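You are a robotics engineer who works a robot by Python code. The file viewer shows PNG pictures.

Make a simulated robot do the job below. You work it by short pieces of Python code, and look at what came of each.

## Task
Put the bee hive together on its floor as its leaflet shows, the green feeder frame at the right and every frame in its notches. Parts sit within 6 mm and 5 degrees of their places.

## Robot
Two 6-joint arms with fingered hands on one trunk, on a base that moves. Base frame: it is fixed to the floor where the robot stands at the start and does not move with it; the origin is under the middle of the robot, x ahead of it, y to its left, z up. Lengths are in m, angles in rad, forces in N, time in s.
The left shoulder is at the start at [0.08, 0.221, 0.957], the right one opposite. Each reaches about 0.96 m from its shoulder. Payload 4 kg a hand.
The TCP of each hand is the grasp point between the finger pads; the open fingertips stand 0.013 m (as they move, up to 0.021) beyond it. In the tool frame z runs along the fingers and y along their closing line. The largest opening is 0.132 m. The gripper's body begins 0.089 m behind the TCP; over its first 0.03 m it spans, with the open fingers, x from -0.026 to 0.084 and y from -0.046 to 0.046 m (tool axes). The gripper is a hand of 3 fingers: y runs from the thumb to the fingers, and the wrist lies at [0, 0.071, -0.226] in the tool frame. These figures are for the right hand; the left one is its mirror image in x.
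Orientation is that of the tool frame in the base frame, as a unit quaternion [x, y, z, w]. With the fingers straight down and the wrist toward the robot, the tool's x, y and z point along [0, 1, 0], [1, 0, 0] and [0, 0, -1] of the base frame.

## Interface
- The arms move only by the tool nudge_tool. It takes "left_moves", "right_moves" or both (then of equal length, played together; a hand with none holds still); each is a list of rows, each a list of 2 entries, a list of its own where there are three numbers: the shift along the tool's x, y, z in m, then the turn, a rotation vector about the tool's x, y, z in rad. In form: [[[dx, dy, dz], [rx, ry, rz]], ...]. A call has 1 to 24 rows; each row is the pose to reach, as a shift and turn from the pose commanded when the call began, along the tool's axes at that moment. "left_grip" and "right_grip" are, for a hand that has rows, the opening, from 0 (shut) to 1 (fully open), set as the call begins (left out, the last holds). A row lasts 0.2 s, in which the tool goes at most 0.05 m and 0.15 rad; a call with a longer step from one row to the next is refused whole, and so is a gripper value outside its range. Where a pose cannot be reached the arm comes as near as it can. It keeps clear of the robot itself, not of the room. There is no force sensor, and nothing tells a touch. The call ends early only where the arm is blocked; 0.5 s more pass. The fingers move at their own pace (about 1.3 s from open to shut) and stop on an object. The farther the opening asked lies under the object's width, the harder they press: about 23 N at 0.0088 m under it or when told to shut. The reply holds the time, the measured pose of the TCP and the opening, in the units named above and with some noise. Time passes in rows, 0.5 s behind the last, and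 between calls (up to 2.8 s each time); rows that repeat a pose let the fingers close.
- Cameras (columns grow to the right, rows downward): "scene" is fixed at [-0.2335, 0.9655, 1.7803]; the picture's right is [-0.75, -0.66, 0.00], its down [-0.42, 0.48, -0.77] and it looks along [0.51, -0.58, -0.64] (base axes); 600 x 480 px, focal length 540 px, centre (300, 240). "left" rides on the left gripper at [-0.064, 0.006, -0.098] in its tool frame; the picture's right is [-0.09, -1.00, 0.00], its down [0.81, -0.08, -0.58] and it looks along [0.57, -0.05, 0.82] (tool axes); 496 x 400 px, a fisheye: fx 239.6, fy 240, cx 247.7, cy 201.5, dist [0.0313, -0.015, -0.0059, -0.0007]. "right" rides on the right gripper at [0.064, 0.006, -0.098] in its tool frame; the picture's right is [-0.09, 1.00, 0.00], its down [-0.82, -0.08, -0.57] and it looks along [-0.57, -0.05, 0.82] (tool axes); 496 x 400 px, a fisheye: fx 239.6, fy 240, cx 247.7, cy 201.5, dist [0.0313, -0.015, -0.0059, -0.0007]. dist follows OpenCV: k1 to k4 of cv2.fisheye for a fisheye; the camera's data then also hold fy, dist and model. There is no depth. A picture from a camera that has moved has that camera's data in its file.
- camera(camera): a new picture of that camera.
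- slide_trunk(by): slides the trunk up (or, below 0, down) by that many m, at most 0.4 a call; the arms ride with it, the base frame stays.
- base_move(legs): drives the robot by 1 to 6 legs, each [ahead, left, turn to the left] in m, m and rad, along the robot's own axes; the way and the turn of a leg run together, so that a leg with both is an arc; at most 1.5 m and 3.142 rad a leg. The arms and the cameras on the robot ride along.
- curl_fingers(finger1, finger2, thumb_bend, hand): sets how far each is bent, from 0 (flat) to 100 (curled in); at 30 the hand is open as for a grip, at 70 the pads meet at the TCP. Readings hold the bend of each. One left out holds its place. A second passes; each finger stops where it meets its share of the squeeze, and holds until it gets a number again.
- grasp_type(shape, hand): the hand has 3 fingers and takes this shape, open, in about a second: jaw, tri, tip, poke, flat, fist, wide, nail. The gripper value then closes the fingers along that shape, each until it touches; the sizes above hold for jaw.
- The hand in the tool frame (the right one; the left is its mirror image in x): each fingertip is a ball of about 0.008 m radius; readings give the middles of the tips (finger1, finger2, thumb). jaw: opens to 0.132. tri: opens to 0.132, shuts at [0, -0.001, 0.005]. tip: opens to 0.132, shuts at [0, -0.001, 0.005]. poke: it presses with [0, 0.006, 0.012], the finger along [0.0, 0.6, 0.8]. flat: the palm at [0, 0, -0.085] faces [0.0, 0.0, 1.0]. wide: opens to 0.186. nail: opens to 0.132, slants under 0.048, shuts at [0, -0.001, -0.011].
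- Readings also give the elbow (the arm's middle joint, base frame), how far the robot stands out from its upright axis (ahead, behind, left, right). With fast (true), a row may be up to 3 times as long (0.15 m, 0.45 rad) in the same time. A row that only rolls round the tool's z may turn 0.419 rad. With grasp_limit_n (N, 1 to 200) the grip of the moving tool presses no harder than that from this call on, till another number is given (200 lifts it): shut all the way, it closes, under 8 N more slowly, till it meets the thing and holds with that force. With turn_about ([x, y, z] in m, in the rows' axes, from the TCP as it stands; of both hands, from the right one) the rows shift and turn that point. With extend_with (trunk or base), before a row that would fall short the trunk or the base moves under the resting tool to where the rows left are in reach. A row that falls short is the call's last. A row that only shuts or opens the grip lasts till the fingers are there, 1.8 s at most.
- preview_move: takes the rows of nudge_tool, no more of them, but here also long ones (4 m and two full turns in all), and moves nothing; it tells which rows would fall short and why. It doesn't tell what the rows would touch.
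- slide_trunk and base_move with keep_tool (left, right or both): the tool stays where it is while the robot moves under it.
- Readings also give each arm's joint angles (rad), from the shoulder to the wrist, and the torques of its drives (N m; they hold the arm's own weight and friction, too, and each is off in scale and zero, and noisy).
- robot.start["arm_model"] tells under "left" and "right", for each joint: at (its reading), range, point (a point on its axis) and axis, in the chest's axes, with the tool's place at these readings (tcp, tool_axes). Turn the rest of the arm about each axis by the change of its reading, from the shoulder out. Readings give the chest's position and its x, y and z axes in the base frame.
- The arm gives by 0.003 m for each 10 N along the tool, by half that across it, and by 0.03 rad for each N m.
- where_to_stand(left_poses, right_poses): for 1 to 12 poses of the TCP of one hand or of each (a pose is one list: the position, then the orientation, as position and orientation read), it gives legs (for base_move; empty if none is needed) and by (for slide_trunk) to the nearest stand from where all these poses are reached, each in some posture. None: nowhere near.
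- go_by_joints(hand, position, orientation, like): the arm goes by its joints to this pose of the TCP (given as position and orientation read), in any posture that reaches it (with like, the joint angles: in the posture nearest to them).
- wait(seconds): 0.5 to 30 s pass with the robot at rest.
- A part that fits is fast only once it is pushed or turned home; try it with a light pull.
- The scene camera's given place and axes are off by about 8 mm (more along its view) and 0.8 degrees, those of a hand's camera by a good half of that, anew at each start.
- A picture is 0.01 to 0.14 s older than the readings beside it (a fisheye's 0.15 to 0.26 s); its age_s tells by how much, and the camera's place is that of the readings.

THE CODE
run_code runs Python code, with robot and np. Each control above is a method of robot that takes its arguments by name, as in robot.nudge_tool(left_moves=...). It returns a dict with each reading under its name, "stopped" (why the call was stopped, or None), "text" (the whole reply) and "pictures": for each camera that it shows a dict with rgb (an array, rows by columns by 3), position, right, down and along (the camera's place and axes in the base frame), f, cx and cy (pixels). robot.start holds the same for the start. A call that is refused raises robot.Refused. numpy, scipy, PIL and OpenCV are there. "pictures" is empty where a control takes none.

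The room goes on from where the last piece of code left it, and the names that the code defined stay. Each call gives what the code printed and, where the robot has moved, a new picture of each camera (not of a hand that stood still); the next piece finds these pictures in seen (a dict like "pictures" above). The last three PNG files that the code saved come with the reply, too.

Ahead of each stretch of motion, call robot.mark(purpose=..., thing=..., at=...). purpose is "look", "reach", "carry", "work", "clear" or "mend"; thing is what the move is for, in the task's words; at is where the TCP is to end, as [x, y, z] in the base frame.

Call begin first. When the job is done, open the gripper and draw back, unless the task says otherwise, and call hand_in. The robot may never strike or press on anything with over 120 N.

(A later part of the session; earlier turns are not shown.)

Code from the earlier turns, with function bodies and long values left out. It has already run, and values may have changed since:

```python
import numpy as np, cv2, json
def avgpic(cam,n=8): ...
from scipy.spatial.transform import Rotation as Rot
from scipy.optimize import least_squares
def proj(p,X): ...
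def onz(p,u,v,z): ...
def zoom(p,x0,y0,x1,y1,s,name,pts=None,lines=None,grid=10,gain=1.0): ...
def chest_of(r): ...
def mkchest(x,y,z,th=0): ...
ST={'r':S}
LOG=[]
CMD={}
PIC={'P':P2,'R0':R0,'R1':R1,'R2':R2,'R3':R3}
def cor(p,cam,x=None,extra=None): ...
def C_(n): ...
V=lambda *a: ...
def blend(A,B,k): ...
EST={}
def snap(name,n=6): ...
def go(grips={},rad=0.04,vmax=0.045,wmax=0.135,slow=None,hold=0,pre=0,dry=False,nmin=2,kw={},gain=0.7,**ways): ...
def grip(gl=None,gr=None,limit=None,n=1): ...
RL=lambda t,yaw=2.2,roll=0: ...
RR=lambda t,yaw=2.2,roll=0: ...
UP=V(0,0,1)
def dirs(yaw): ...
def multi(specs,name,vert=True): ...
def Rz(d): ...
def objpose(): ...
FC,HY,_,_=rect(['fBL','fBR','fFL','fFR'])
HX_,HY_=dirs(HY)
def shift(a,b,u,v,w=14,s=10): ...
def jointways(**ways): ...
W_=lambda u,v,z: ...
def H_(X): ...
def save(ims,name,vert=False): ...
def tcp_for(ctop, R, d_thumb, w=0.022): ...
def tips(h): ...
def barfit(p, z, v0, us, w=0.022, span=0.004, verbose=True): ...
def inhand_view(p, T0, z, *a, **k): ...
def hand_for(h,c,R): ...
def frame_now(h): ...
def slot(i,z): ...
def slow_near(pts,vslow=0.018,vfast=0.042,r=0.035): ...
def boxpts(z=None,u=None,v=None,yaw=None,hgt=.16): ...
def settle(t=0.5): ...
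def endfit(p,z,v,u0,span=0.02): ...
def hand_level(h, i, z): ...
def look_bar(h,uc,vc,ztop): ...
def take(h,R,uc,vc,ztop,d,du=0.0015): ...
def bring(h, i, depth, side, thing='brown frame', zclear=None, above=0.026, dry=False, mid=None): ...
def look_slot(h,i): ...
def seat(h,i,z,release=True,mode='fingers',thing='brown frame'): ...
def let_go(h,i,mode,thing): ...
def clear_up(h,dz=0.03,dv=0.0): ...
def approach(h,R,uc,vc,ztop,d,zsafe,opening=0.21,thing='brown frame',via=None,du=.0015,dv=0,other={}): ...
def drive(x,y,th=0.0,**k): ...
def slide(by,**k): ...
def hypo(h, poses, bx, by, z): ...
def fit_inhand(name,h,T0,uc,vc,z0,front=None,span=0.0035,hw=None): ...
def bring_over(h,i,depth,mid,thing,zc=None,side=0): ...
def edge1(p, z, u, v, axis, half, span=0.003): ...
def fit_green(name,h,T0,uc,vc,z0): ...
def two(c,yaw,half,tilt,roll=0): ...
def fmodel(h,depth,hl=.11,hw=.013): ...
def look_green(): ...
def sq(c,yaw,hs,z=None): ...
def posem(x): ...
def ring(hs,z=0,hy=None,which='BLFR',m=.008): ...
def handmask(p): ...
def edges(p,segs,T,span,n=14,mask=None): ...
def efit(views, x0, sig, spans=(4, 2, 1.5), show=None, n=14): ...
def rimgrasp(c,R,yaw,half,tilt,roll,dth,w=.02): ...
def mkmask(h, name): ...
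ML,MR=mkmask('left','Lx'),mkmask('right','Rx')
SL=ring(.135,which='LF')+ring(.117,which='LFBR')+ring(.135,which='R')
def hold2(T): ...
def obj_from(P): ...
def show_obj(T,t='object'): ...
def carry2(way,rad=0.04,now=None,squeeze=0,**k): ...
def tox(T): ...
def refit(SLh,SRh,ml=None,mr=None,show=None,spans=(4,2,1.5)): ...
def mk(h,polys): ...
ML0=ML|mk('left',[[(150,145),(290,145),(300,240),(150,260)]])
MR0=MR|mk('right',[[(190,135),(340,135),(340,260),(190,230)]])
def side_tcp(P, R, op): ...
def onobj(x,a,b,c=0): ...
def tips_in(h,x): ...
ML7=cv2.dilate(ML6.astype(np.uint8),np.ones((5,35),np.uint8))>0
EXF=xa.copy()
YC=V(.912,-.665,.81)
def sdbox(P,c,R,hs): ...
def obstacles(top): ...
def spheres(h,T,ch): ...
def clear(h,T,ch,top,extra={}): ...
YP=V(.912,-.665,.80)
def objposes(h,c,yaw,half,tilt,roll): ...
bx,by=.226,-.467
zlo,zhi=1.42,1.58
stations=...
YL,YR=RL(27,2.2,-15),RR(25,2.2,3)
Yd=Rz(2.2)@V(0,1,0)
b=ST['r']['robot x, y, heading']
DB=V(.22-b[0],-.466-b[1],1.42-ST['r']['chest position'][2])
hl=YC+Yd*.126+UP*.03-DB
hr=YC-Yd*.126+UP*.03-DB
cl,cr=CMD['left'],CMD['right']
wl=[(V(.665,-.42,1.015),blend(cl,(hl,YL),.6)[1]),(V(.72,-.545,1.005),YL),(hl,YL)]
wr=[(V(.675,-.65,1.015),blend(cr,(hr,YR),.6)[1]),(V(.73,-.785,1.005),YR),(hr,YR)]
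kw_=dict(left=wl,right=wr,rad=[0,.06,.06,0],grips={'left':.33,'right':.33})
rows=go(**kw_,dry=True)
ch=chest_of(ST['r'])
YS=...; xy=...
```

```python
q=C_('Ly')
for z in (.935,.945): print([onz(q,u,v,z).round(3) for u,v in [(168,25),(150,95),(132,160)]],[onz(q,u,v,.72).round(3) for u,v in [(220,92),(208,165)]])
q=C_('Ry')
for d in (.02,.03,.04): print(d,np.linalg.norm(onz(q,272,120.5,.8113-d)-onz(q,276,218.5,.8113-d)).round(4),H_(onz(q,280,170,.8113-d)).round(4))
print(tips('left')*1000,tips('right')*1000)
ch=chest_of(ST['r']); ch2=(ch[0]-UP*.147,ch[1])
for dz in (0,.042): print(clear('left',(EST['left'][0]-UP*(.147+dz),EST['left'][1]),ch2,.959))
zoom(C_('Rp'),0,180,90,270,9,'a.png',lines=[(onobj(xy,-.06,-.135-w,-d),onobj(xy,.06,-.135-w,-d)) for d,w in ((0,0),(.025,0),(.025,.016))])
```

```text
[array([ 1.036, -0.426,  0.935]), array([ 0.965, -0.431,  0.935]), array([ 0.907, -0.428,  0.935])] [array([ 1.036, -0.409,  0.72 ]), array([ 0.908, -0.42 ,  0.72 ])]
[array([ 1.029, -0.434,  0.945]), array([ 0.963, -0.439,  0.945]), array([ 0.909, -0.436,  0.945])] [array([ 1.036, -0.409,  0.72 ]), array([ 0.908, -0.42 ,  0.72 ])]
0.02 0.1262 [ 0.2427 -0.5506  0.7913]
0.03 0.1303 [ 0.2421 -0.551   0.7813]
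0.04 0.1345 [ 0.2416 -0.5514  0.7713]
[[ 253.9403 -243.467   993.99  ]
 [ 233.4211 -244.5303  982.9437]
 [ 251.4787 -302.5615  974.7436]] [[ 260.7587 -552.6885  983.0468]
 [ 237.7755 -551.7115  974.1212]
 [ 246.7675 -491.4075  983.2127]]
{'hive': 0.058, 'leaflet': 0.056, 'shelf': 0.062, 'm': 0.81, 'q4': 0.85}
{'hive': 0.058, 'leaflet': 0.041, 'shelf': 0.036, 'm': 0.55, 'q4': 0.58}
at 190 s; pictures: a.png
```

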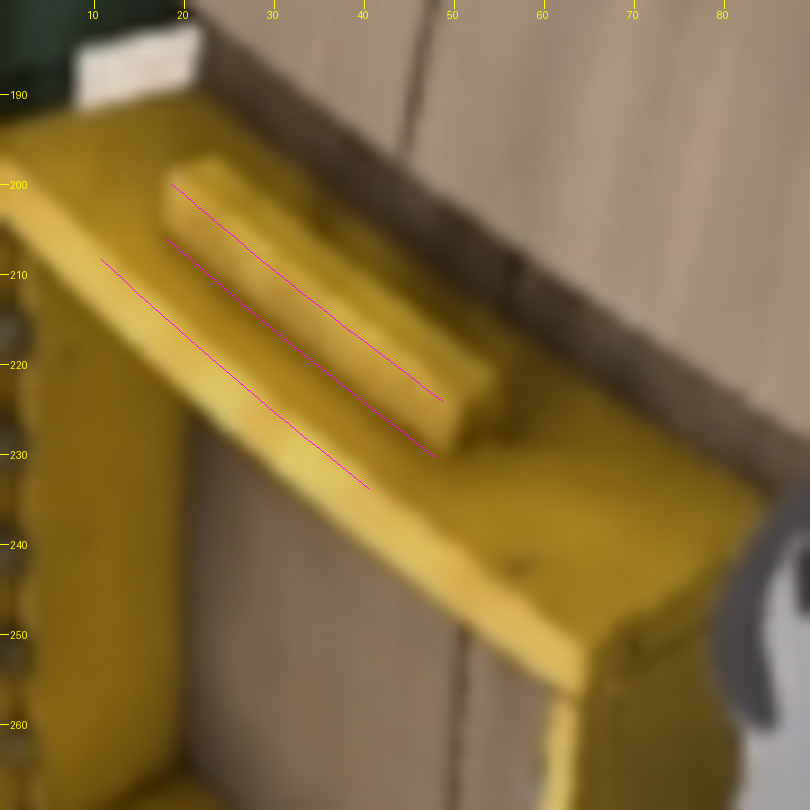

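```python
slide(-.145); settle(); snap('Ly'); snap('Ry')
xyl=efit([(C_('Ly'),YS,ML)],xy,[.02,.02,.02,5,1,1]); xyr=efit([(C_('Ry'),YS,MR)],xy,[.02,.02,.02,5,1,1])
print(tips_in('left',xyl),tips_in('right',xyr))
```

```text
chest [0.2305, -0.4663, 1.4221] stopped None []
   px res by edge [(0, 13, 0.02), (2, 10, 0.08), (3, 13, -0.17), (4, 3, 0.29), (5, 10, -0.17), (6, 2, 0.12)]
 pose [ 0.912  -0.6615  0.812 ] hive [ 242.2 -396.2  812. ] yaw-HY -0.01 roll -0.27 pitch 0.07
   px res by edge [(0, 6, -0.09), (1, 8, 0.84), (2, 11, 0.49), (3, 13, 0.34), (4, 14, -0.12), (5, 13, -0.19), (6, 6, -0.06)]
 pose [ 0.9142 -0.6626  0.8112] hive [ 244.3 -397.3  811.2] yaw-HY 0.20 roll -0.18 pitch 0.55
[[10.9, 152.9, 38.0], [-9.6, 151.9, 26.9], [8.5, 93.9, 18.5]] [[16.3, -155.0, 26.8], [-6.6, -153.9, 17.7], [2.5, -93.7, 27.1]]
at 193 s; pictures: scene, right, left
```

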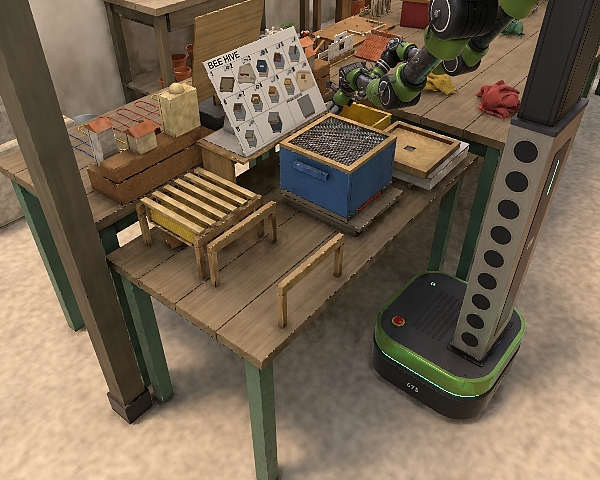

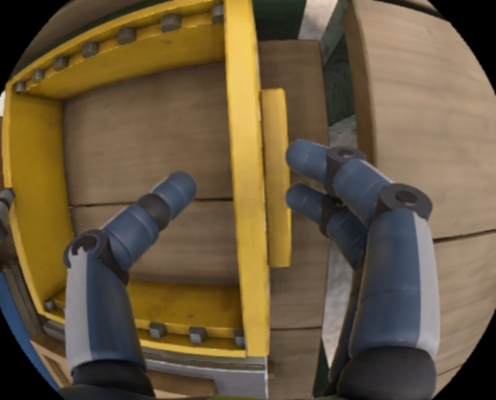

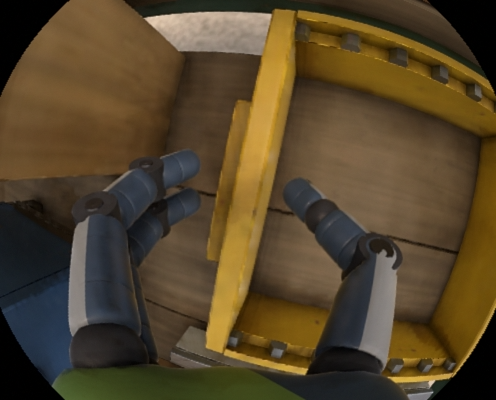

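```python
xyl[4:]=0; xyr[4:]=0
gl=tcp_for(onobj(xyl,0,.126)*[1,1,0]+UP*.8115,YL,.018,.018); gr=tcp_for(onobj(xyr,-.0005,-.126)*[1,1,0]+UP*.8113,YR,.009,.018)
go(left=[(gl,YL)],right=[(gr,YR)],vmax=.013); print(tips_in('left',xyl),tips_in('right',xyr))
if ST['ok']:
    grip(gl=0,gr=0); print(tips_in('left',xyl),tips_in('right',xyr))
    snap('Ly'); snap('Ry')
    xyl=efit([(C_('Ly'),YS,ML)],xyl,[.02,.02,.02,5,1,1]); xyr=efit([(C_('Ry'),YS,MR)],xyr,[.02,.02,.02,5,1,1])
```

```text
t 194.5 rows 4 stopped None chest z 1.4223
   left [ 0.9056 -0.5372  0.8008] err mm [-0.3 -0.4  0. ] deg [0.09 0.12 0.01] w 0.0437 q [-0.54  0.63  0.    0.67  0.22 -0.69  1.91]
   right [ 0.9161 -0.7899  0.8041] err mm [-0.3 -1.  -1. ] deg [ 0.   -0.13  0.18] w 0.0427 q [ 0.36  0.53  0.    0.82 -2.28  1.4  -2.32]
[[6.5, 154.6, -2.7], [-14.0, 153.6, -13.7], [4.1, 95.5, -21.9]] [[11.9, -156.8, -8.7], [-11.0, -155.8, -17.7], [-1.8, -95.4, -8.9]]
t 196.9 left [ 0.9063 -0.5363  0.7993] w 0.022 [[-0.0113, 0.0133, 0.0051], [0.0116, 0.0261, 0.0057], [-0.0001, -0.0156, 0.003]] [-2.53, 29.35, 0.19, 7.49, 0.24, 0.01, -0.36]
t 196.9 right [ 0.9159 -0.789   0.8039] w 0.0214 [[0.0116, 0.0144, 0.0051], [-0.0118, 0.0277, 0.0053], [-0.0001, -0.0151, 0.0022]] [0.05, 22.83, -0.41, 7.13, 0.26, 0.08, -0.05]
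[[9.2, 139.5, -8.9], [-12.6, 152.0, -16.6], [1.7, 111.1, -18.9]] [[10.2, -140.4, -7.6], [-10.6, -153.8, -18.2], [-2.4, -111.2, -8.7]]
   px res by edge [(0, 9, -0.08), (3, 10, 0.05), (5, 1, 0.0)]
 pose [ 0.9128 -0.6614  0.8107] hive [ 243.1 -396.   810.7] yaw-HY 0.02 roll -0.01 pitch 0.17
   px res by edge [(0, 1, 0.0), (1, 7, 0.35), (3, 2, 0.22), (4, 10, -0.09), (6, 7, 0.03)]
 pose [ 0.913  -0.6634  0.8143] hive [ 243.2 -398.   814.3] yaw-HY -0.02 roll -0.17 pitch -0.94
at 197 s; pictures: scene, right, left
```

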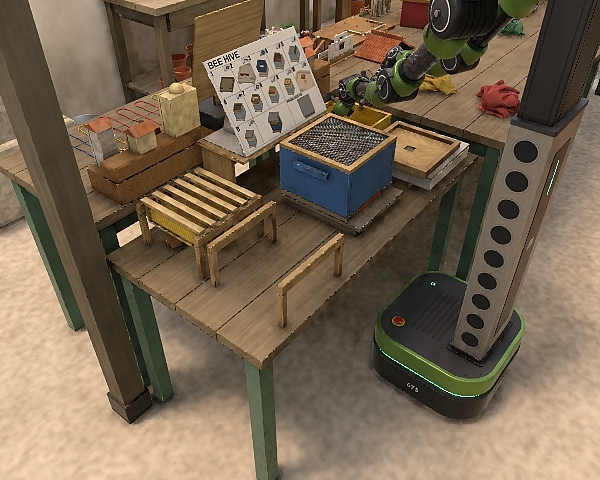

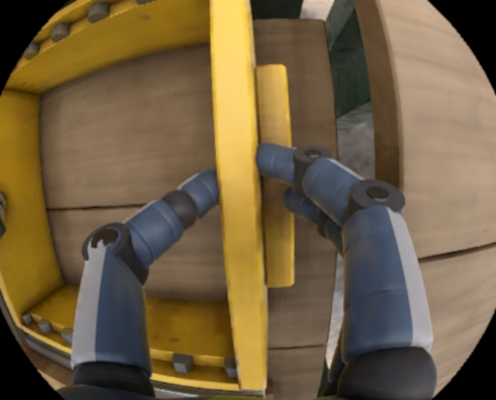

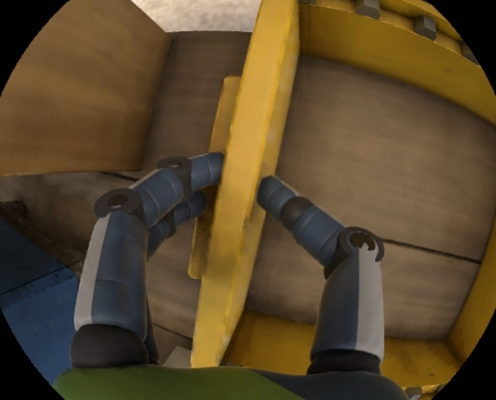

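```python
def lean(h,deg,up=0.):
    p,R=CMD[h]; t=np.array(ST['r'][h+'_fingertips']); piv=p+R@((t[0]+t[2])/2); Q=Rot.from_rotvec(np.radians(deg)*Yd).as_matrix()
    return piv+Q@(p-piv)+UP*up,Q@R
Tl,Tr=lean('left',4,.0008),lean('right',4,.0008); print(Tl[1][:,2],CMD['left'][1][:,2])
robot.mark(purpose='carry',thing='yellow super box',at=W_(.002,.126,1.037).tolist())
go(left=[Tl],right=[Tr],nmin=2,hold=1,gain=.3); print(tips_in('left',xyl),tips_in('right',xyr)); print(ST['r']['left_fingertips'],ST['r']['right_fingertips'])
```

```text
[ 0.3659  0.2742 -0.8894] [ 0.427   0.2765 -0.861 ]
t 197.8 rows 3 stopped None chest z 1.4232
   left [ 0.9074 -0.5374  0.7984] err mm [ 1.6 -0.3 -3.7] deg [-0.07  0.02 -0.  ] w 0.02 q [-0.52  0.69  0.    0.57  0.27 -0.72  1.88]
   right [ 0.9154 -0.7897  0.8042] err mm [-0.9 -0.1 -1.5] deg [-0.18 -0.17  0.03] w 0.0215 q [ 0.35  0.57  0.    0.77 -2.31  1.42 -2.27]
[[10.1, 140.4, -8.6], [-12.6, 141.7, -15.5], [1.0, 111.2, -17.2]] [[11.0, -140.3, -12.0], [-10.5, -153.7, -20.9], [-1.7, -111.1, -11.9]]
[[-0.0119, 0.0155, 0.0053], [0.0117, 0.0175, 0.0031], [0.0, -0.0138, 0.0018]] [[0.0116, 0.0144, 0.0051], [-0.0118, 0.0277, 0.0053], [-0.0001, -0.0151, 0.0022]]
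at 198 s; pictures: scene, right, left
```

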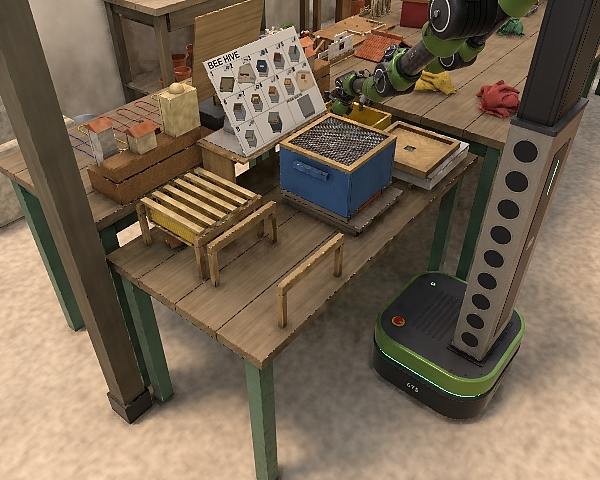

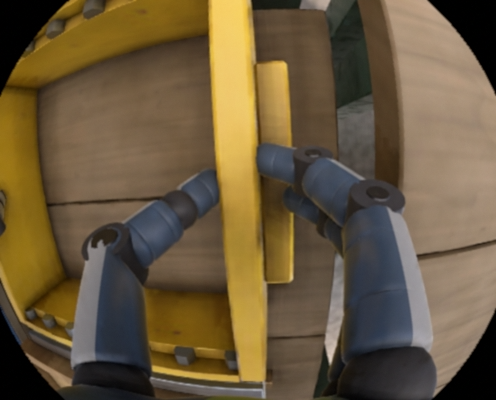

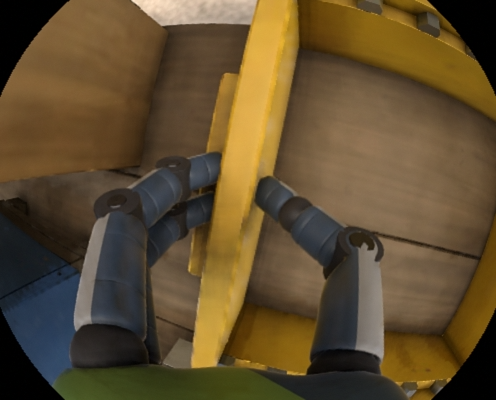

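```python
YB0=np.r_[.9128,-.6622,.8113,HY+.05,0,0]; hold2(posem(YB0)); T0=obj_from(CMD)
carry2([(T0[0]+UP*.022,T0[1])],vmax=.008,gain=.3); settle()
r=ST['r']; print(r['left_fingertips'],r['right_fingertips'],r['left_joint torques'],r['right_joint torques'])
YSL=ring(.135,which='LB')+ring(.135,hy=.117,which='L',m=.02)+ring(.127,hy=.117,which='BF')+ring(.135,which='F')
YSR=ring(.135,which='RL')+ring(.135,hy=.117,which='RL',m=.02)+ring(.127,hy=.117,which='BF')+ring(.135,which='F')
xa,xb=refit(YSL,YSR,ML,MR,show=700,spans=(6,3,1.5)); print(tips_in('left',xa),tips_in('right',xb))
```

```text
t 199.1 rows 4 stopped None chest z 1.4233
   left [ 0.906  -0.537   0.8211] err mm [-1.4  0.4  0.7] deg [-0.01  0.04  0.09] w 0.0198 q [-0.52  0.64  0.    0.75  0.24 -0.83  1.92]
   right [ 0.9163 -0.7883  0.827 ] err mm [ 0.3  1.3 -0.3] deg [-0.22 -0.01 -0.06] w 0.0212 q [ 0.35  0.54  0.    0.89 -2.32  1.48 -2.2 ]
   object [ 0.9126 -0.6613  0.834 ] hive [ 242.8 -396.   834. ] yaw-HY 0.58 roll -0.02 pitch 0.09
[[-0.0117, 0.0156, 0.0053], [0.0117, 0.0175, 0.0031], [0.0, -0.0138, 0.0018]] [[0.0116, 0.0144, 0.0051], [-0.0118, 0.0277, 0.0053], [0.0008, -0.0149, 0.0042]] [-2.88, 32.99, -0.25, 9.11, 0.11, 0.02, -0.59] [-0.68, 25.54, -0.34, 8.59, 0.8, 0.01, -0.09]
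   px res by edge [(0, 9, 0.02), (2, 12, -0.02), (3, 1, 0.0)]
 pose [ 0.9124 -0.6606  0.8323] hive [ 242.7 -395.3  832.3] yaw-HY 0.02 roll -0.48 pitch 1.48
   px res by edge [(0, 7, 0.25), (1, 2, 0.4), (2, 10, -0.19), (3, 2, 0.04), (5, 7, 0.13), (6, 8, -0.22)]
 pose [ 0.9131 -0.6631  0.8375] hive [ 243.3 -397.8  837.5] yaw-HY 0.05 roll -0.33 pitch 0.20
[[9.0, 140.1, -6.5], [-13.4, 141.3, -13.8], [0.3, 110.8, -15.4]] [[11.8, -139.5, -12.1], [-9.6, -152.9, -21.5], [0.6, -110.4, -13.7]]
at 200 s; pictures: scene, right, left, a.png
```

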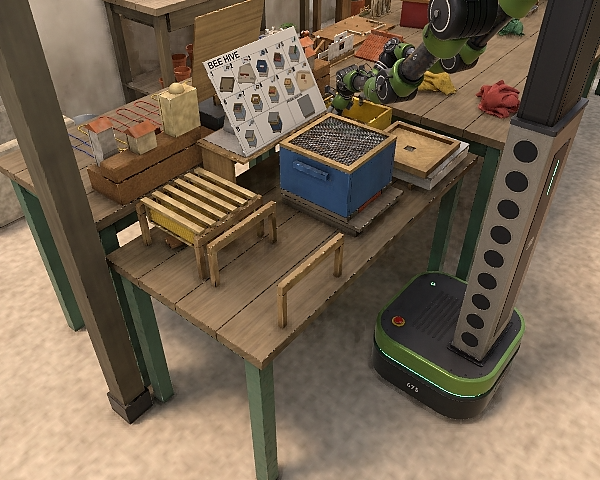

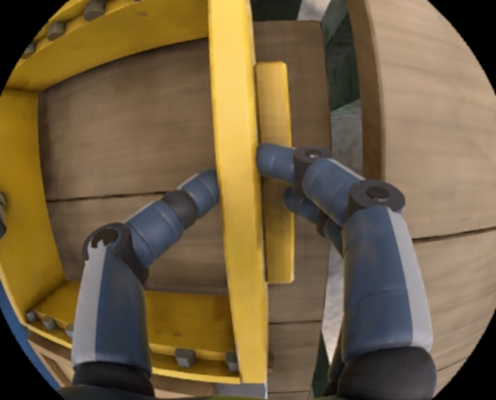

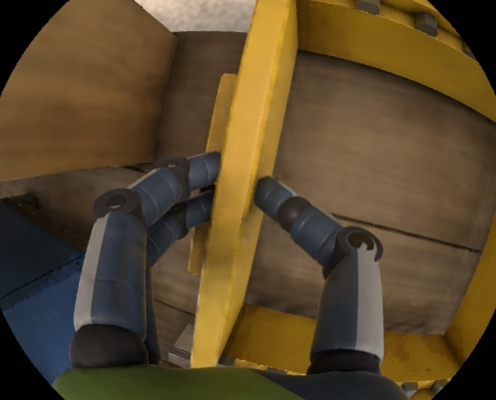

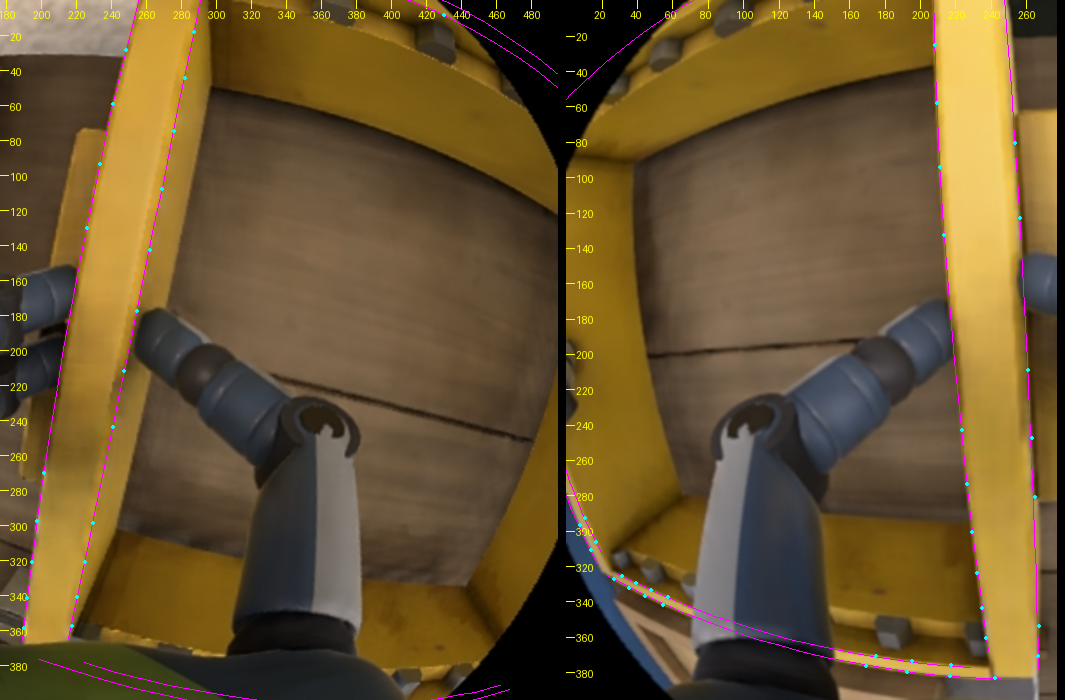

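```python
REF={h:PIC[h[0].upper()+'x'] for h in ('left','right')}
def slipcheck(pts):
    for h in ('left','right'):
        n=h[0].upper()+'x'; snap(n); print(h,[shift(REF[h],PIC[n],*p) for p in pts[h]],ST['r'][h+'_fingertips'])
SP={'left':[(228,76),(197,272),(402,390),(428,24)],'right':[(275,63),(283,282),(185,357),(50,32)]}
slide(.157); slipcheck(SP); T0=obj_from(CMD); show_obj(T0)
ZE=.9585
YT=W_(.0018,0,ZE+.09)
way=[(V(.80,-.664,1.025),HY),(V(.69,-.635,1.072),HY),(V(.66,-.48,1.074),HY),(YT+UP*.024,HY-.1)]
rows=carry2(way,rad=[0,.05,.05,.06,0],vmax=.038,dry=True)
ch=chest_of(ST['r'])
for T,Tr in list(zip(rows['left'],rows['right']))[::2]: print(T[0].round(3),clear('left',T,ch,.958),clear('right',Tr,ch,.958)['m'])
```

```text
chest [0.2303, -0.4663, 1.5788] stopped None []
left [(array([0.1, 0.2]), 0.84), (array([-0. , -2.1]), 0.71), (array([0.4, 0. ]), 0.94), (array([-0. ,  0.2]), 0.86)] [[-0.0117, 0.0156, 0.0053], [0.0117, 0.0175, 0.0031], [0.0, -0.0138, 0.0018]]
right [(array([ 0. , -0.2]), 0.97), (array([0. , 0.2]), 0.93), (array([ 0.1, -0.1]), 0.98), (array([0., 0.]), 0.99)] [[0.0116, 0.0144, 0.0051], [-0.0118, 0.0277, 0.0053], [0.0008, -0.0149, 0.0042]]
   object [ 0.9127 -0.6627  0.9907] hive [ 242.9 -397.3  990.7] yaw-HY 0.30 roll -0.33 pitch 0.07
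 check left min margin 0.36 at 17/18 lowest elbow [ 0.3053 -0.2449  1.2025]
 check right min margin 0.15 at 6/18 lowest elbow [ 0.3116 -0.6847  1.2014]
rows 18 every row is in reach
[ 0.892 -0.539  0.982] {'hive': 0.17, 'leaflet': 0.091, 'shelf': 0.132, 'm': 0.8, 'q4': 0.83} 0.49
[ 0.832 -0.539  1.   ] {'hive': 0.175, 'leaflet': 0.117, 'shelf': 0.15, 'm': 0.95, 'q4': 1.21} 0.35
[ 0.765 -0.532  1.025] {'hive': 0.185, 'leaflet': 0.159, 'shelf': 0.187, 'm': 0.84, 'q4': 1.53} 0.23
[ 0.701 -0.509  1.052] {'hive': 0.191, 'leaflet': 0.207, 'shelf': 0.232, 'm': 0.73, 'q4': 1.81} 0.15
[ 0.672 -0.445  1.06 ] {'hive': 0.17, 'leaflet': 0.22, 'shelf': 0.243, 'm': 0.56, 'q4': 2.0} 0.24
[ 0.66  -0.373  1.061] {'hive': 0.16, 'leaflet': 0.228, 'shelf': 0.248, 'm': 0.44, 'q4': 2.12} 0.41
[ 0.654 -0.301  1.061] {'hive': 0.16, 'leaflet': 0.23, 'shelf': 0.25, 'm': 0.38, 'q4': 2.18} 0.42
[ 0.654 -0.228  1.06 ] {'hive': 0.159, 'leaflet': 0.228, 'shelf': 0.248, 'm': 0.37, 'q4': 2.19} 0.31
[ 0.654 -0.165  1.06 ] {'hive': 0.159, 'leaflet': 0.226, 'shelf': 0.247, 'm': 0.39, 'q4': 2.16} 0.2
at 202 s; pictures: scene, right, left
```

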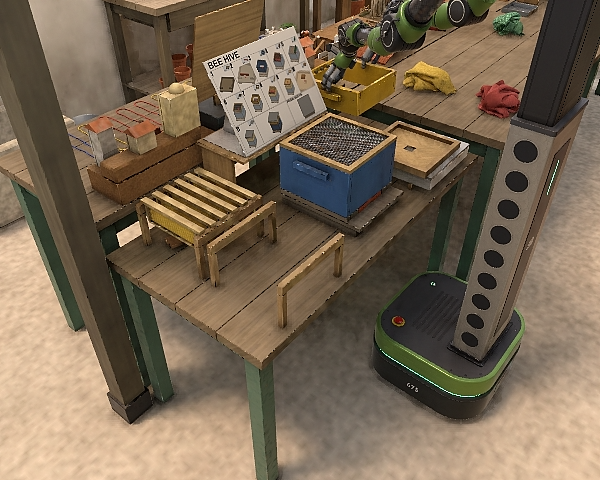

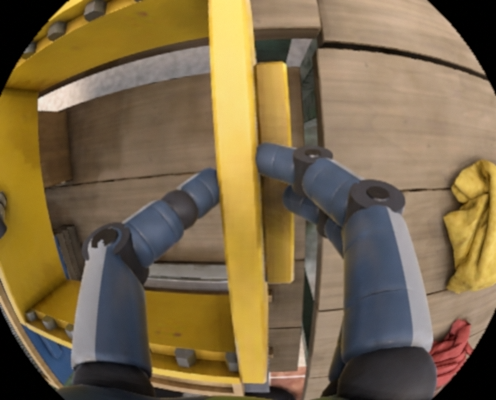

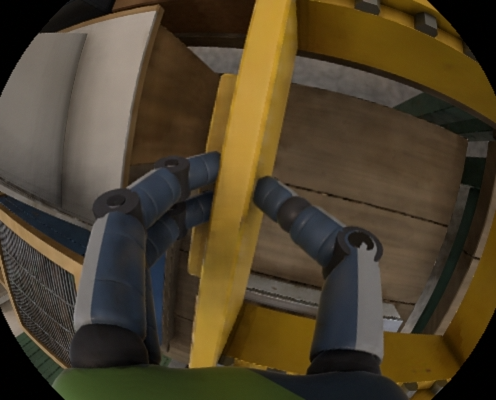

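```python
carry2(way,rad=[0,.05,.05,.06,0],vmax=.038,gain=.3); settle(); slipcheck(SP); To=obj_from(EST); show_obj(To)
PS=cor(avgpic('scene',8),'scene')
def boxlines(T,hgt,hs=.135):
    c,R=T; P=lambda a,b,d:c+R@V(a*hs,b*hs,-d)
    return [(P(1,1,0),P(-1,1,0)),(P(-1,1,0),P(-1,-1,0)),(P(1,1,hgt),P(-1,1,hgt)),(P(-1,1,hgt),P(-1,-1,hgt)),(P(1,1,0),P(1,1,hgt)),(P(-1,1,0),P(-1,1,hgt)),(P(-1,-1,0),P(-1,-1,hgt))]
TE=(W_(.001,0,ZE),Rz(HY))
zoom(PS,265,60,415,210,7,'a.png',lines=boxlines(To,.09)+boxlines(TE,.012)[:2])
ex=[(TE[0]+TE[1]@A,TE[0]+TE[1]@B) for A,B in ring(.117,m=0)+ring(.135,m=0)]; c_,R_=To; yb=[(c_+R_@A,c_+R_@B) for A,B in ring(.117,z=-.09,m=0)]
multi([(C_('Lx'),150,0,496,400,2.2,dict(lines=ex+yb,grid=40)),(C_('Rx'),0,0,346,400,2.2,dict(lines=ex+yb,grid=40))],'b.png',False)
```

```text
t 207.0 rows 18 stopped None chest z 1.5769
   left [ 0.6529 -0.1485  1.0611] err mm [-0.5  1.   1.6] deg [ 0.4  -0.32 -0.16] w 0.0 q [ 0.36 -0.27  0.    2.16  0.54 -1.65  1.25]
   right [ 0.6618 -0.3991  1.0698] err mm [1.1 1.3 4.4] deg [ 0.19  0.23 -0.12] w 0.0 q [-0.62 -0.09  0.    1.99 -2.68  1.22 -1.13]
   object [ 0.6587 -0.2724  1.0755] hive [   2.1    1.3 1075.5] yaw-HY 0.27 roll -0.64 pitch -0.04
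left [(array([-10. ,  -1.6]), 0.64), (array([-10. ,   0.8]), 0.33), (array([ -8., -10.]), 0.77), (array([5.6, 6.3]), 0.32)] [[-0.012, 0.0014, 0.0046], [0.0118, 0.0038, 0.0023], [-0.0004, -0.0005, 0.0013]]
right [(array([-10, -10]), 0.49), (array([-1.9, 10. ]), 0.52), (array([-6.9, -1.9]), 0.42), (array([-8.2, 10. ]), 0.82)] [[0.0121, 0.0021, 0.0035], [-0.0123, 0.0043, 0.003], [0.0001, 0.0005, 0.0011]]
   object [ 0.6588 -0.2723  1.0757] hive [   2.2    1.3 1075.7] yaw-HY 0.23 roll -0.62 pitch -0.06
at 208 s; pictures: scene, right, left, a.png, b.png
```

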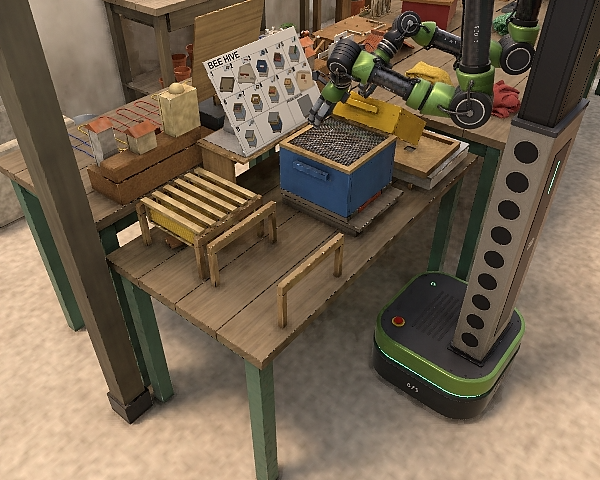

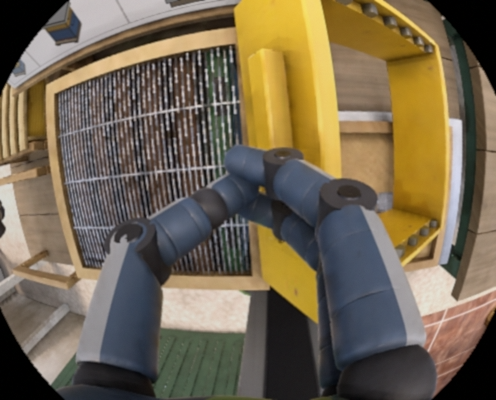

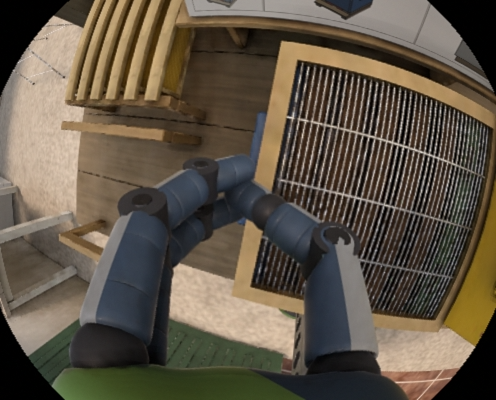

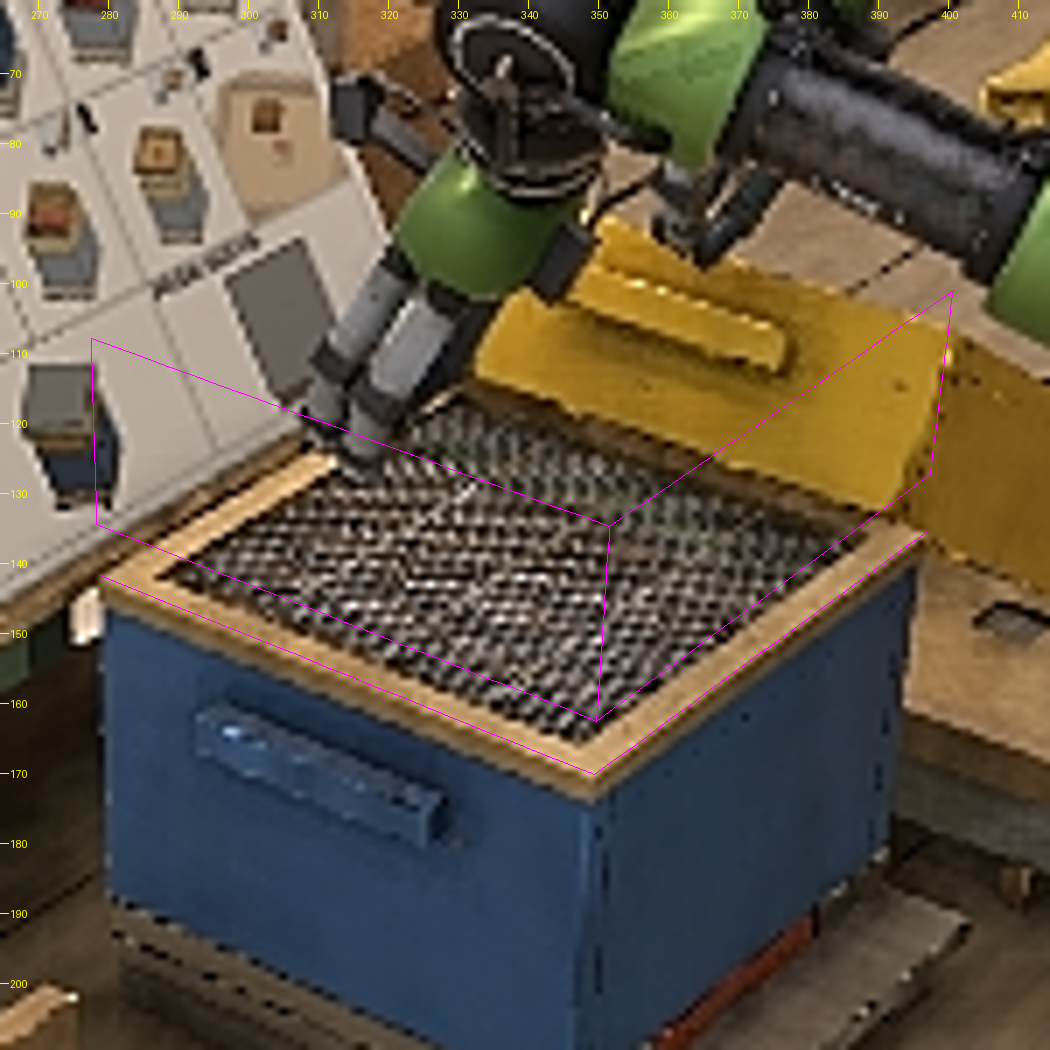

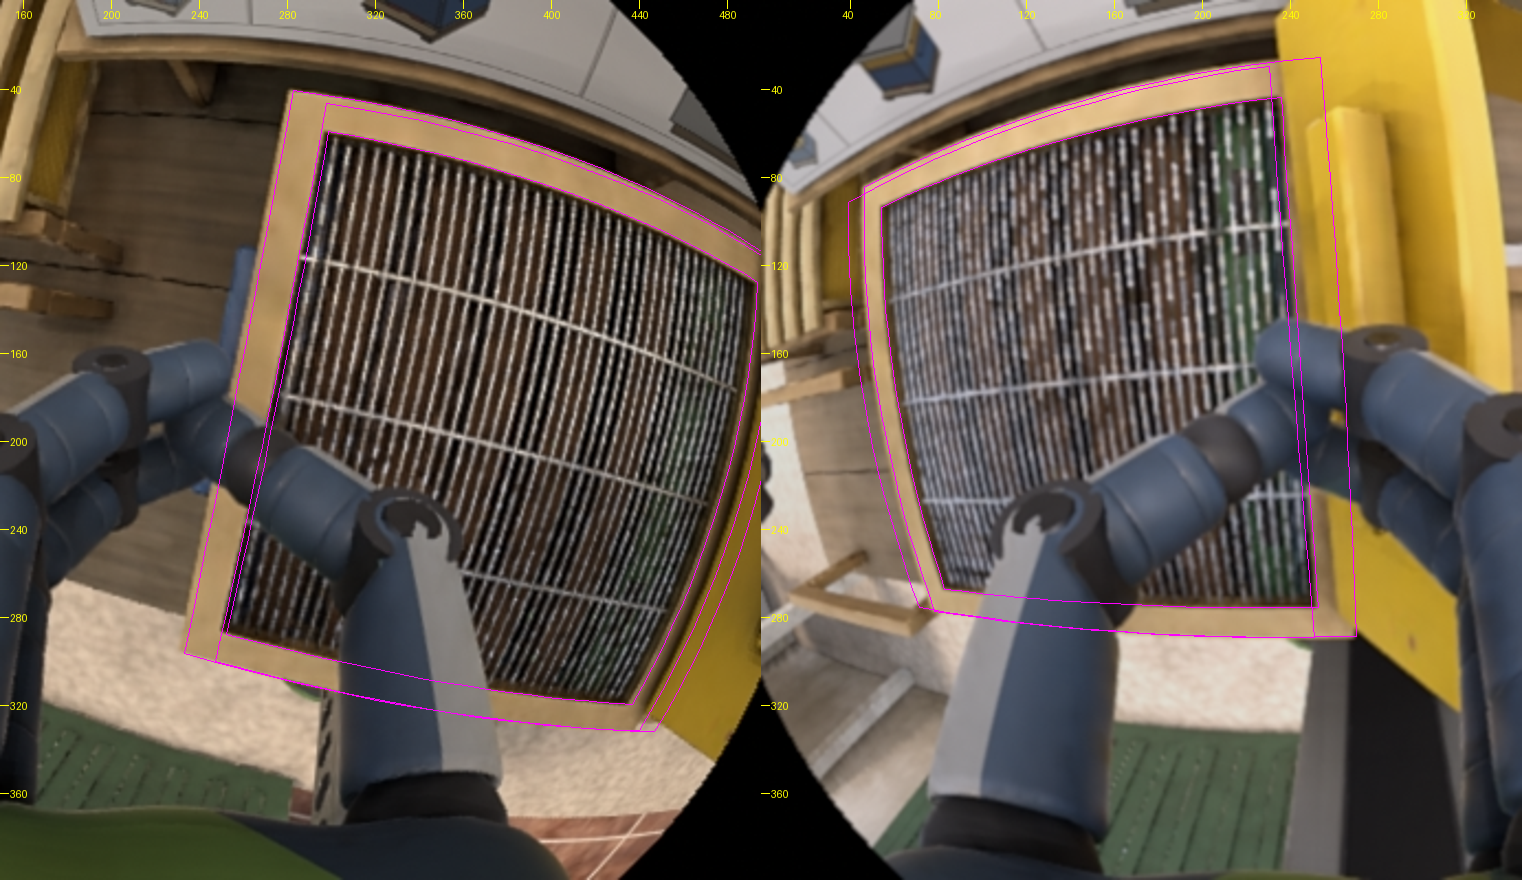

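```python
snap('Rz',8); snap('Lz',8); PS=cor(avgpic('scene',10),'scene'); PZ=PS
zoom(PS,310,70,490,210,7,'a.png'); zoom(C_('Rz'),200,0,496,340,3.4,'b.png',grid=20)
r=LOG[-2]; print(r['text'][:1500])
```

```text
time: 207.0
left_position: [0.6528, -0.1485, 1.0613]
left_orientation: [-0.04, 0.97, 0.135, 0.198]
left_width: 0.0
left_shape: jaw
left_bend: [73.0, 72.0, 72.0]
left_fingertips: [[-0.012, 0.0014, 0.0046], [0.0118, 0.0038, 0.0023], [-0.0004, -0.0005, 0.0013]]
left_joint angles: [0.363, -0.267, 0.0, 2.164, 0.538, -1.651, 1.248]
left_joint torques: [-3.71, 8.15, 0.3, 8.06, 0.63, -0.15, -0.38]
left_elbow: [0.2465, -0.2664, 1.2055]
right_position: [0.6617, -0.3994, 1.07]
right_orientation: [0.983, 0.02, 0.182, -0.031]
right_width: 0.0
right_shape: jaw
right_bend: [73.0, 72.0, 72.0]
right_fingertips: [[0.0121, 0.0021, 0.0035], [-0.0123, 0.0043, 0.003], [0.0001, 0.0005, 0.0011]]
right_joint angles: [-0.62, -0.087, 0.0, 1.99, -2.681, 1.215, -1.126]
right_joint torques: [-0.8, 8.19, 0.01, 7.23, 0.01, -0.43, -0.03]
right_elbow: [0.3115, -0.681, 1.2026]
left joints allow a turn about the tool's z of: [0.524, -1.396]
right joints allow a turn about the tool's z of: [0.349, -1.222]
trunk travel left (down, up): [-0.832, 0.008]
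robot x, y, heading: [0.2259, -0.4663, 0.008]
stands out: [0.477, 0.29, 0.38, 0.32]
chest position: [0.2271, -0.4636, 1.5769]
chest axes: [[1.0, 0.0086, -0.0011], [-0.0086, 1.0, -0.0004], [0.0011, 0.0004, 1.0]]
at 208 s; pictures: a.png, b.png
```

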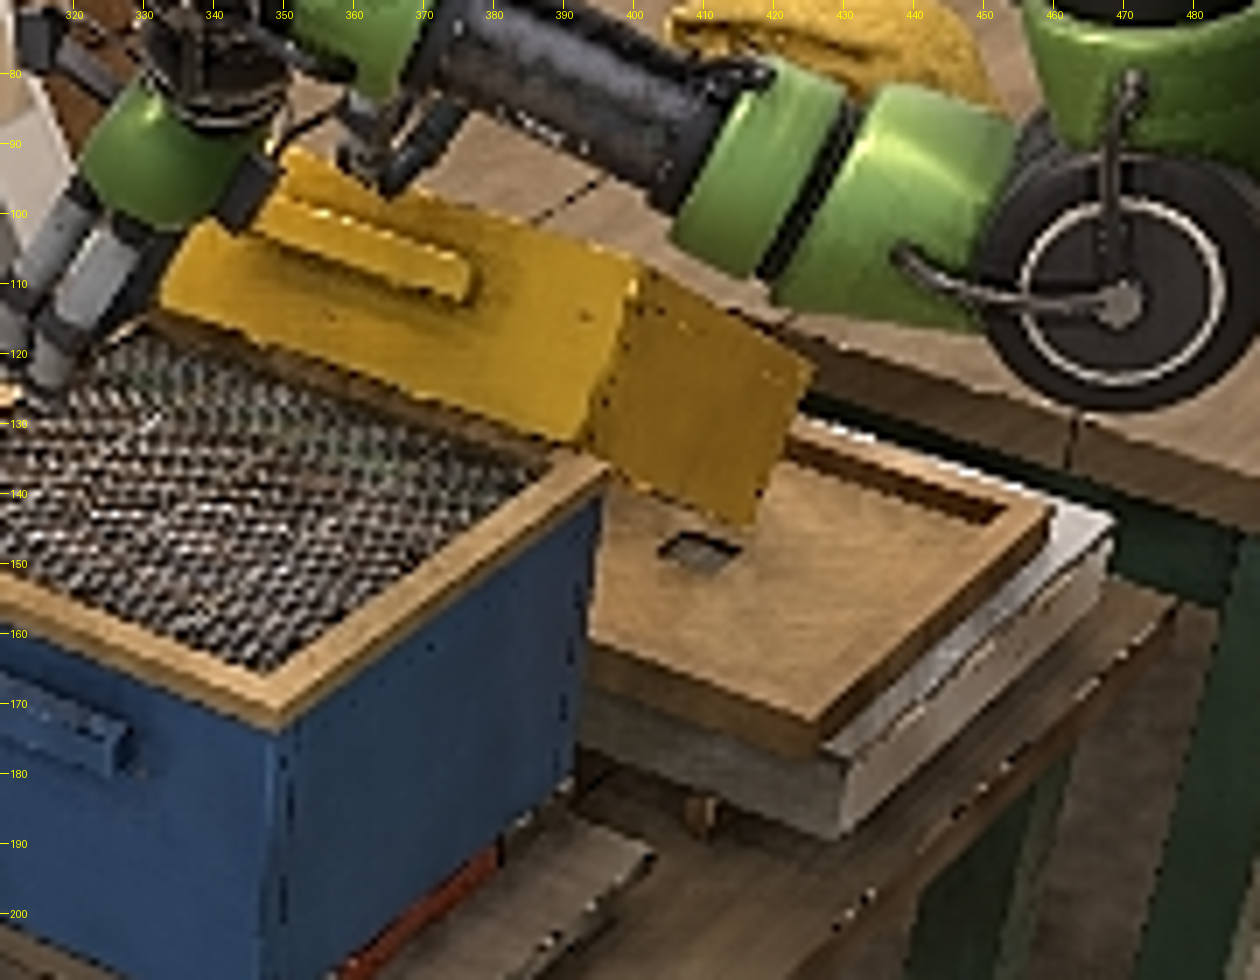

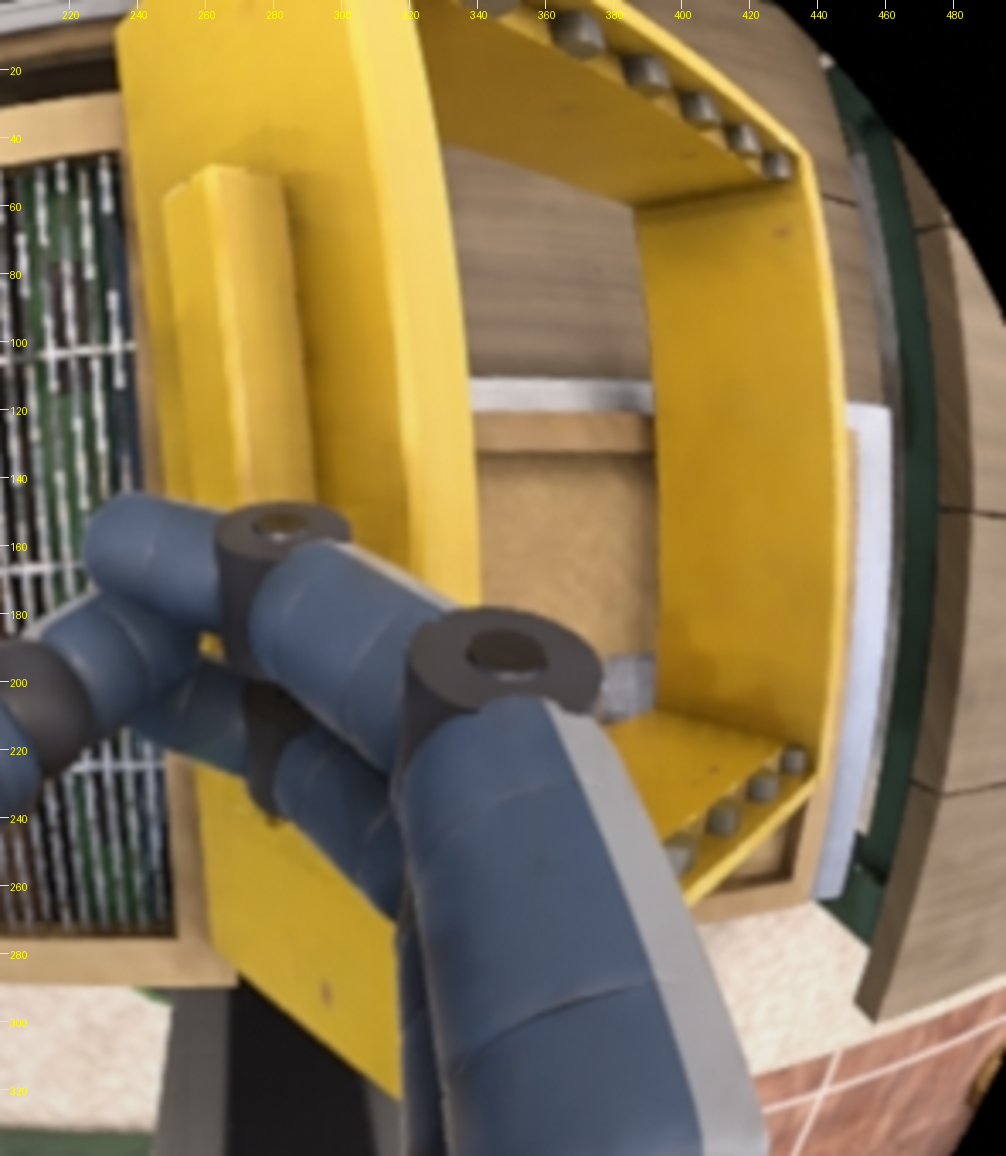

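```python
RZ=C_('Rz'); LZ=C_('Lz')
ob=[(PZ,(-.135,.135,0),(400,107)),(PZ,(-.135,.135,-.09),(393,132.5)),(PZ,(.135,.135,-.09),(332,112.5)),(PZ,(-.135,-.135,0),(425,122.5)),(PZ,(-.135,-.135,-.09),(416.5,144.5)),
    (RZ,(.135,-.135,0),(437,45)),(RZ,(-.135,-.135,0),(440,229)),(RZ,(.135,.135,-.09),(234,8)),(RZ,(.117,-.117,-.09),(386,60)),(RZ,(-.117,-.117,-.09),(393,208))]
def rs(x):
    c,R=posem(x); return np.concatenate([proj(p,c+R@np.array(X))-uv for p,X,uv in ob])
s=least_squares(rs,[.69,-.56,.96,2,30,0],loss='soft_l1',x_scale=[.001]*3+[.3]*3); print(s.x,rs(s.x).round(1))
A=lambda *a:np.array(a,float)
SS=[(A(.125,.135,-.09),A(-.125,.135,-.09)),(A(.08,.135,0),A(-.125,.135,0)),(A(-.135,.125,0),A(-.135,-.125,0)),(A(-.135,.05,-.09),A(-.135,-.125,-.09)),(A(-.135,-.135,-.008),A(-.135,-.135,-.082)),(A(.135,.135,-.03),A(.135,.135,-.082)),(A(-.135,.135,-.008),A(-.135,.135,-.082))]
SRr=[(A(.125,.135,-.09),A(-.125,.135,-.09)),(A(.11,.117,0),A(-.02,.117,0)),(A(.125,-.135,0),A(-.125,-.135,0)),(A(.11,-.117,-.09),A(-.11,-.117,-.09)),(A(.135,.0,0),A(.135,-.125,0)),(A(.117,.04,-.09),A(.117,-.11,-.09)),(A(-.135,.125,-.005),A(-.135,.135,-.085))[::-1],(A(-.135,-.03,0),A(-.135,-.125,0))]
SRr[6]=(A(-.135,.135,-.03),A(-.135,.135,-.085))
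XZ=efit([(PZ,SS),(RZ,SRr,MR0)],s.x,[.02,.02,.02,5,5,5],show=800,spans=(3,2,1.5))
c,R=posem(XZ)
for k,X in dict(bFL=(-.135,.135,-.09),bBL=(.135,.135,-.09),bFR=(-.135,-.135,-.09),bBR=(.135,-.135,-.09),tL=(0,.126,0),tR=(0,-.126,0),tF=(-.131,0,0),tB=(.131,0,0)).items(): print(k,(c+R@np.array(X)).round(4),(H_(c+R@np.array(X))*1000).round(1))
xe=efit([(LZ,ring(.135,which='LBF')+ring(.117),ML0)],EXF,[.02,.02,.02,5,5,5])
```

```text
[ 0.6901 -0.5572  0.9686  3.5923 32.205  -0.9309] [ 1.  -0.3 -2.4  1.3 -9.8 -2.5  1.  -1.1  0.1  0.6  0.9 -0.1  2.7 -0.7  0.   0.2 -0.9  1.6 -1.7 -0.2]
   px res by edge [(0, 14, 0.48), (1, 11, -0.32), (2, 13, 0.17), (3, 11, -1.18), (4, 14, 0.12), (5, 7, -0.91), (6, 14, 0.0)]
   px res by edge [(0, 8, 0.66), (1, 9, -0.18), (2, 6, -1.01), (3, 10, 0.32), (4, 14, -0.34), (5, 12, 0.35), (6, 14, 0.06), (7, 6, 0.22)]
 pose [ 0.6888 -0.5567  0.9698] hive [  22.6 -283.9  969.8] yaw-HY 1.85 roll 31.91 pitch -1.54
bFL [ 0.5436 -0.4037  0.9612] [-117.3 -126.2  961.2]
bBL [ 0.8129 -0.386   0.9684] [ 152.4 -117.5  968.4]
bFR [ 0.5625 -0.6322  0.8185] [-106.1 -355.2  818.5]
bBR [ 0.8318 -0.6145  0.8257] [ 163.7 -346.4  825.7]
tL [ 0.68   -0.4501  1.0364] [  17.4 -177.1 1036.4]
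tR [ 0.6976 -0.6633  0.9032] [  27.9 -390.8  903.2]
tF [ 0.5581 -0.5653  0.9663] [-108.2 -288.2  966.3]
tB [ 0.8195 -0.5481  0.9733] [ 153.5 -279.7  973.3]
   px res by edge [(0, 8, -0.2), (1, 13, 0.12), (2, 6, -0.1), (3, 14, -0.14), (4, 8, 0.19), (5, 6, 0.1), (6, 12, -0.01)]
 pose [ 0.6569 -0.271   0.958 ] hive [  0.3   2.7 958. ] yaw-HY -0.31 roll 0.07 pitch -0.31
at 208 s; pictures: a.png
```

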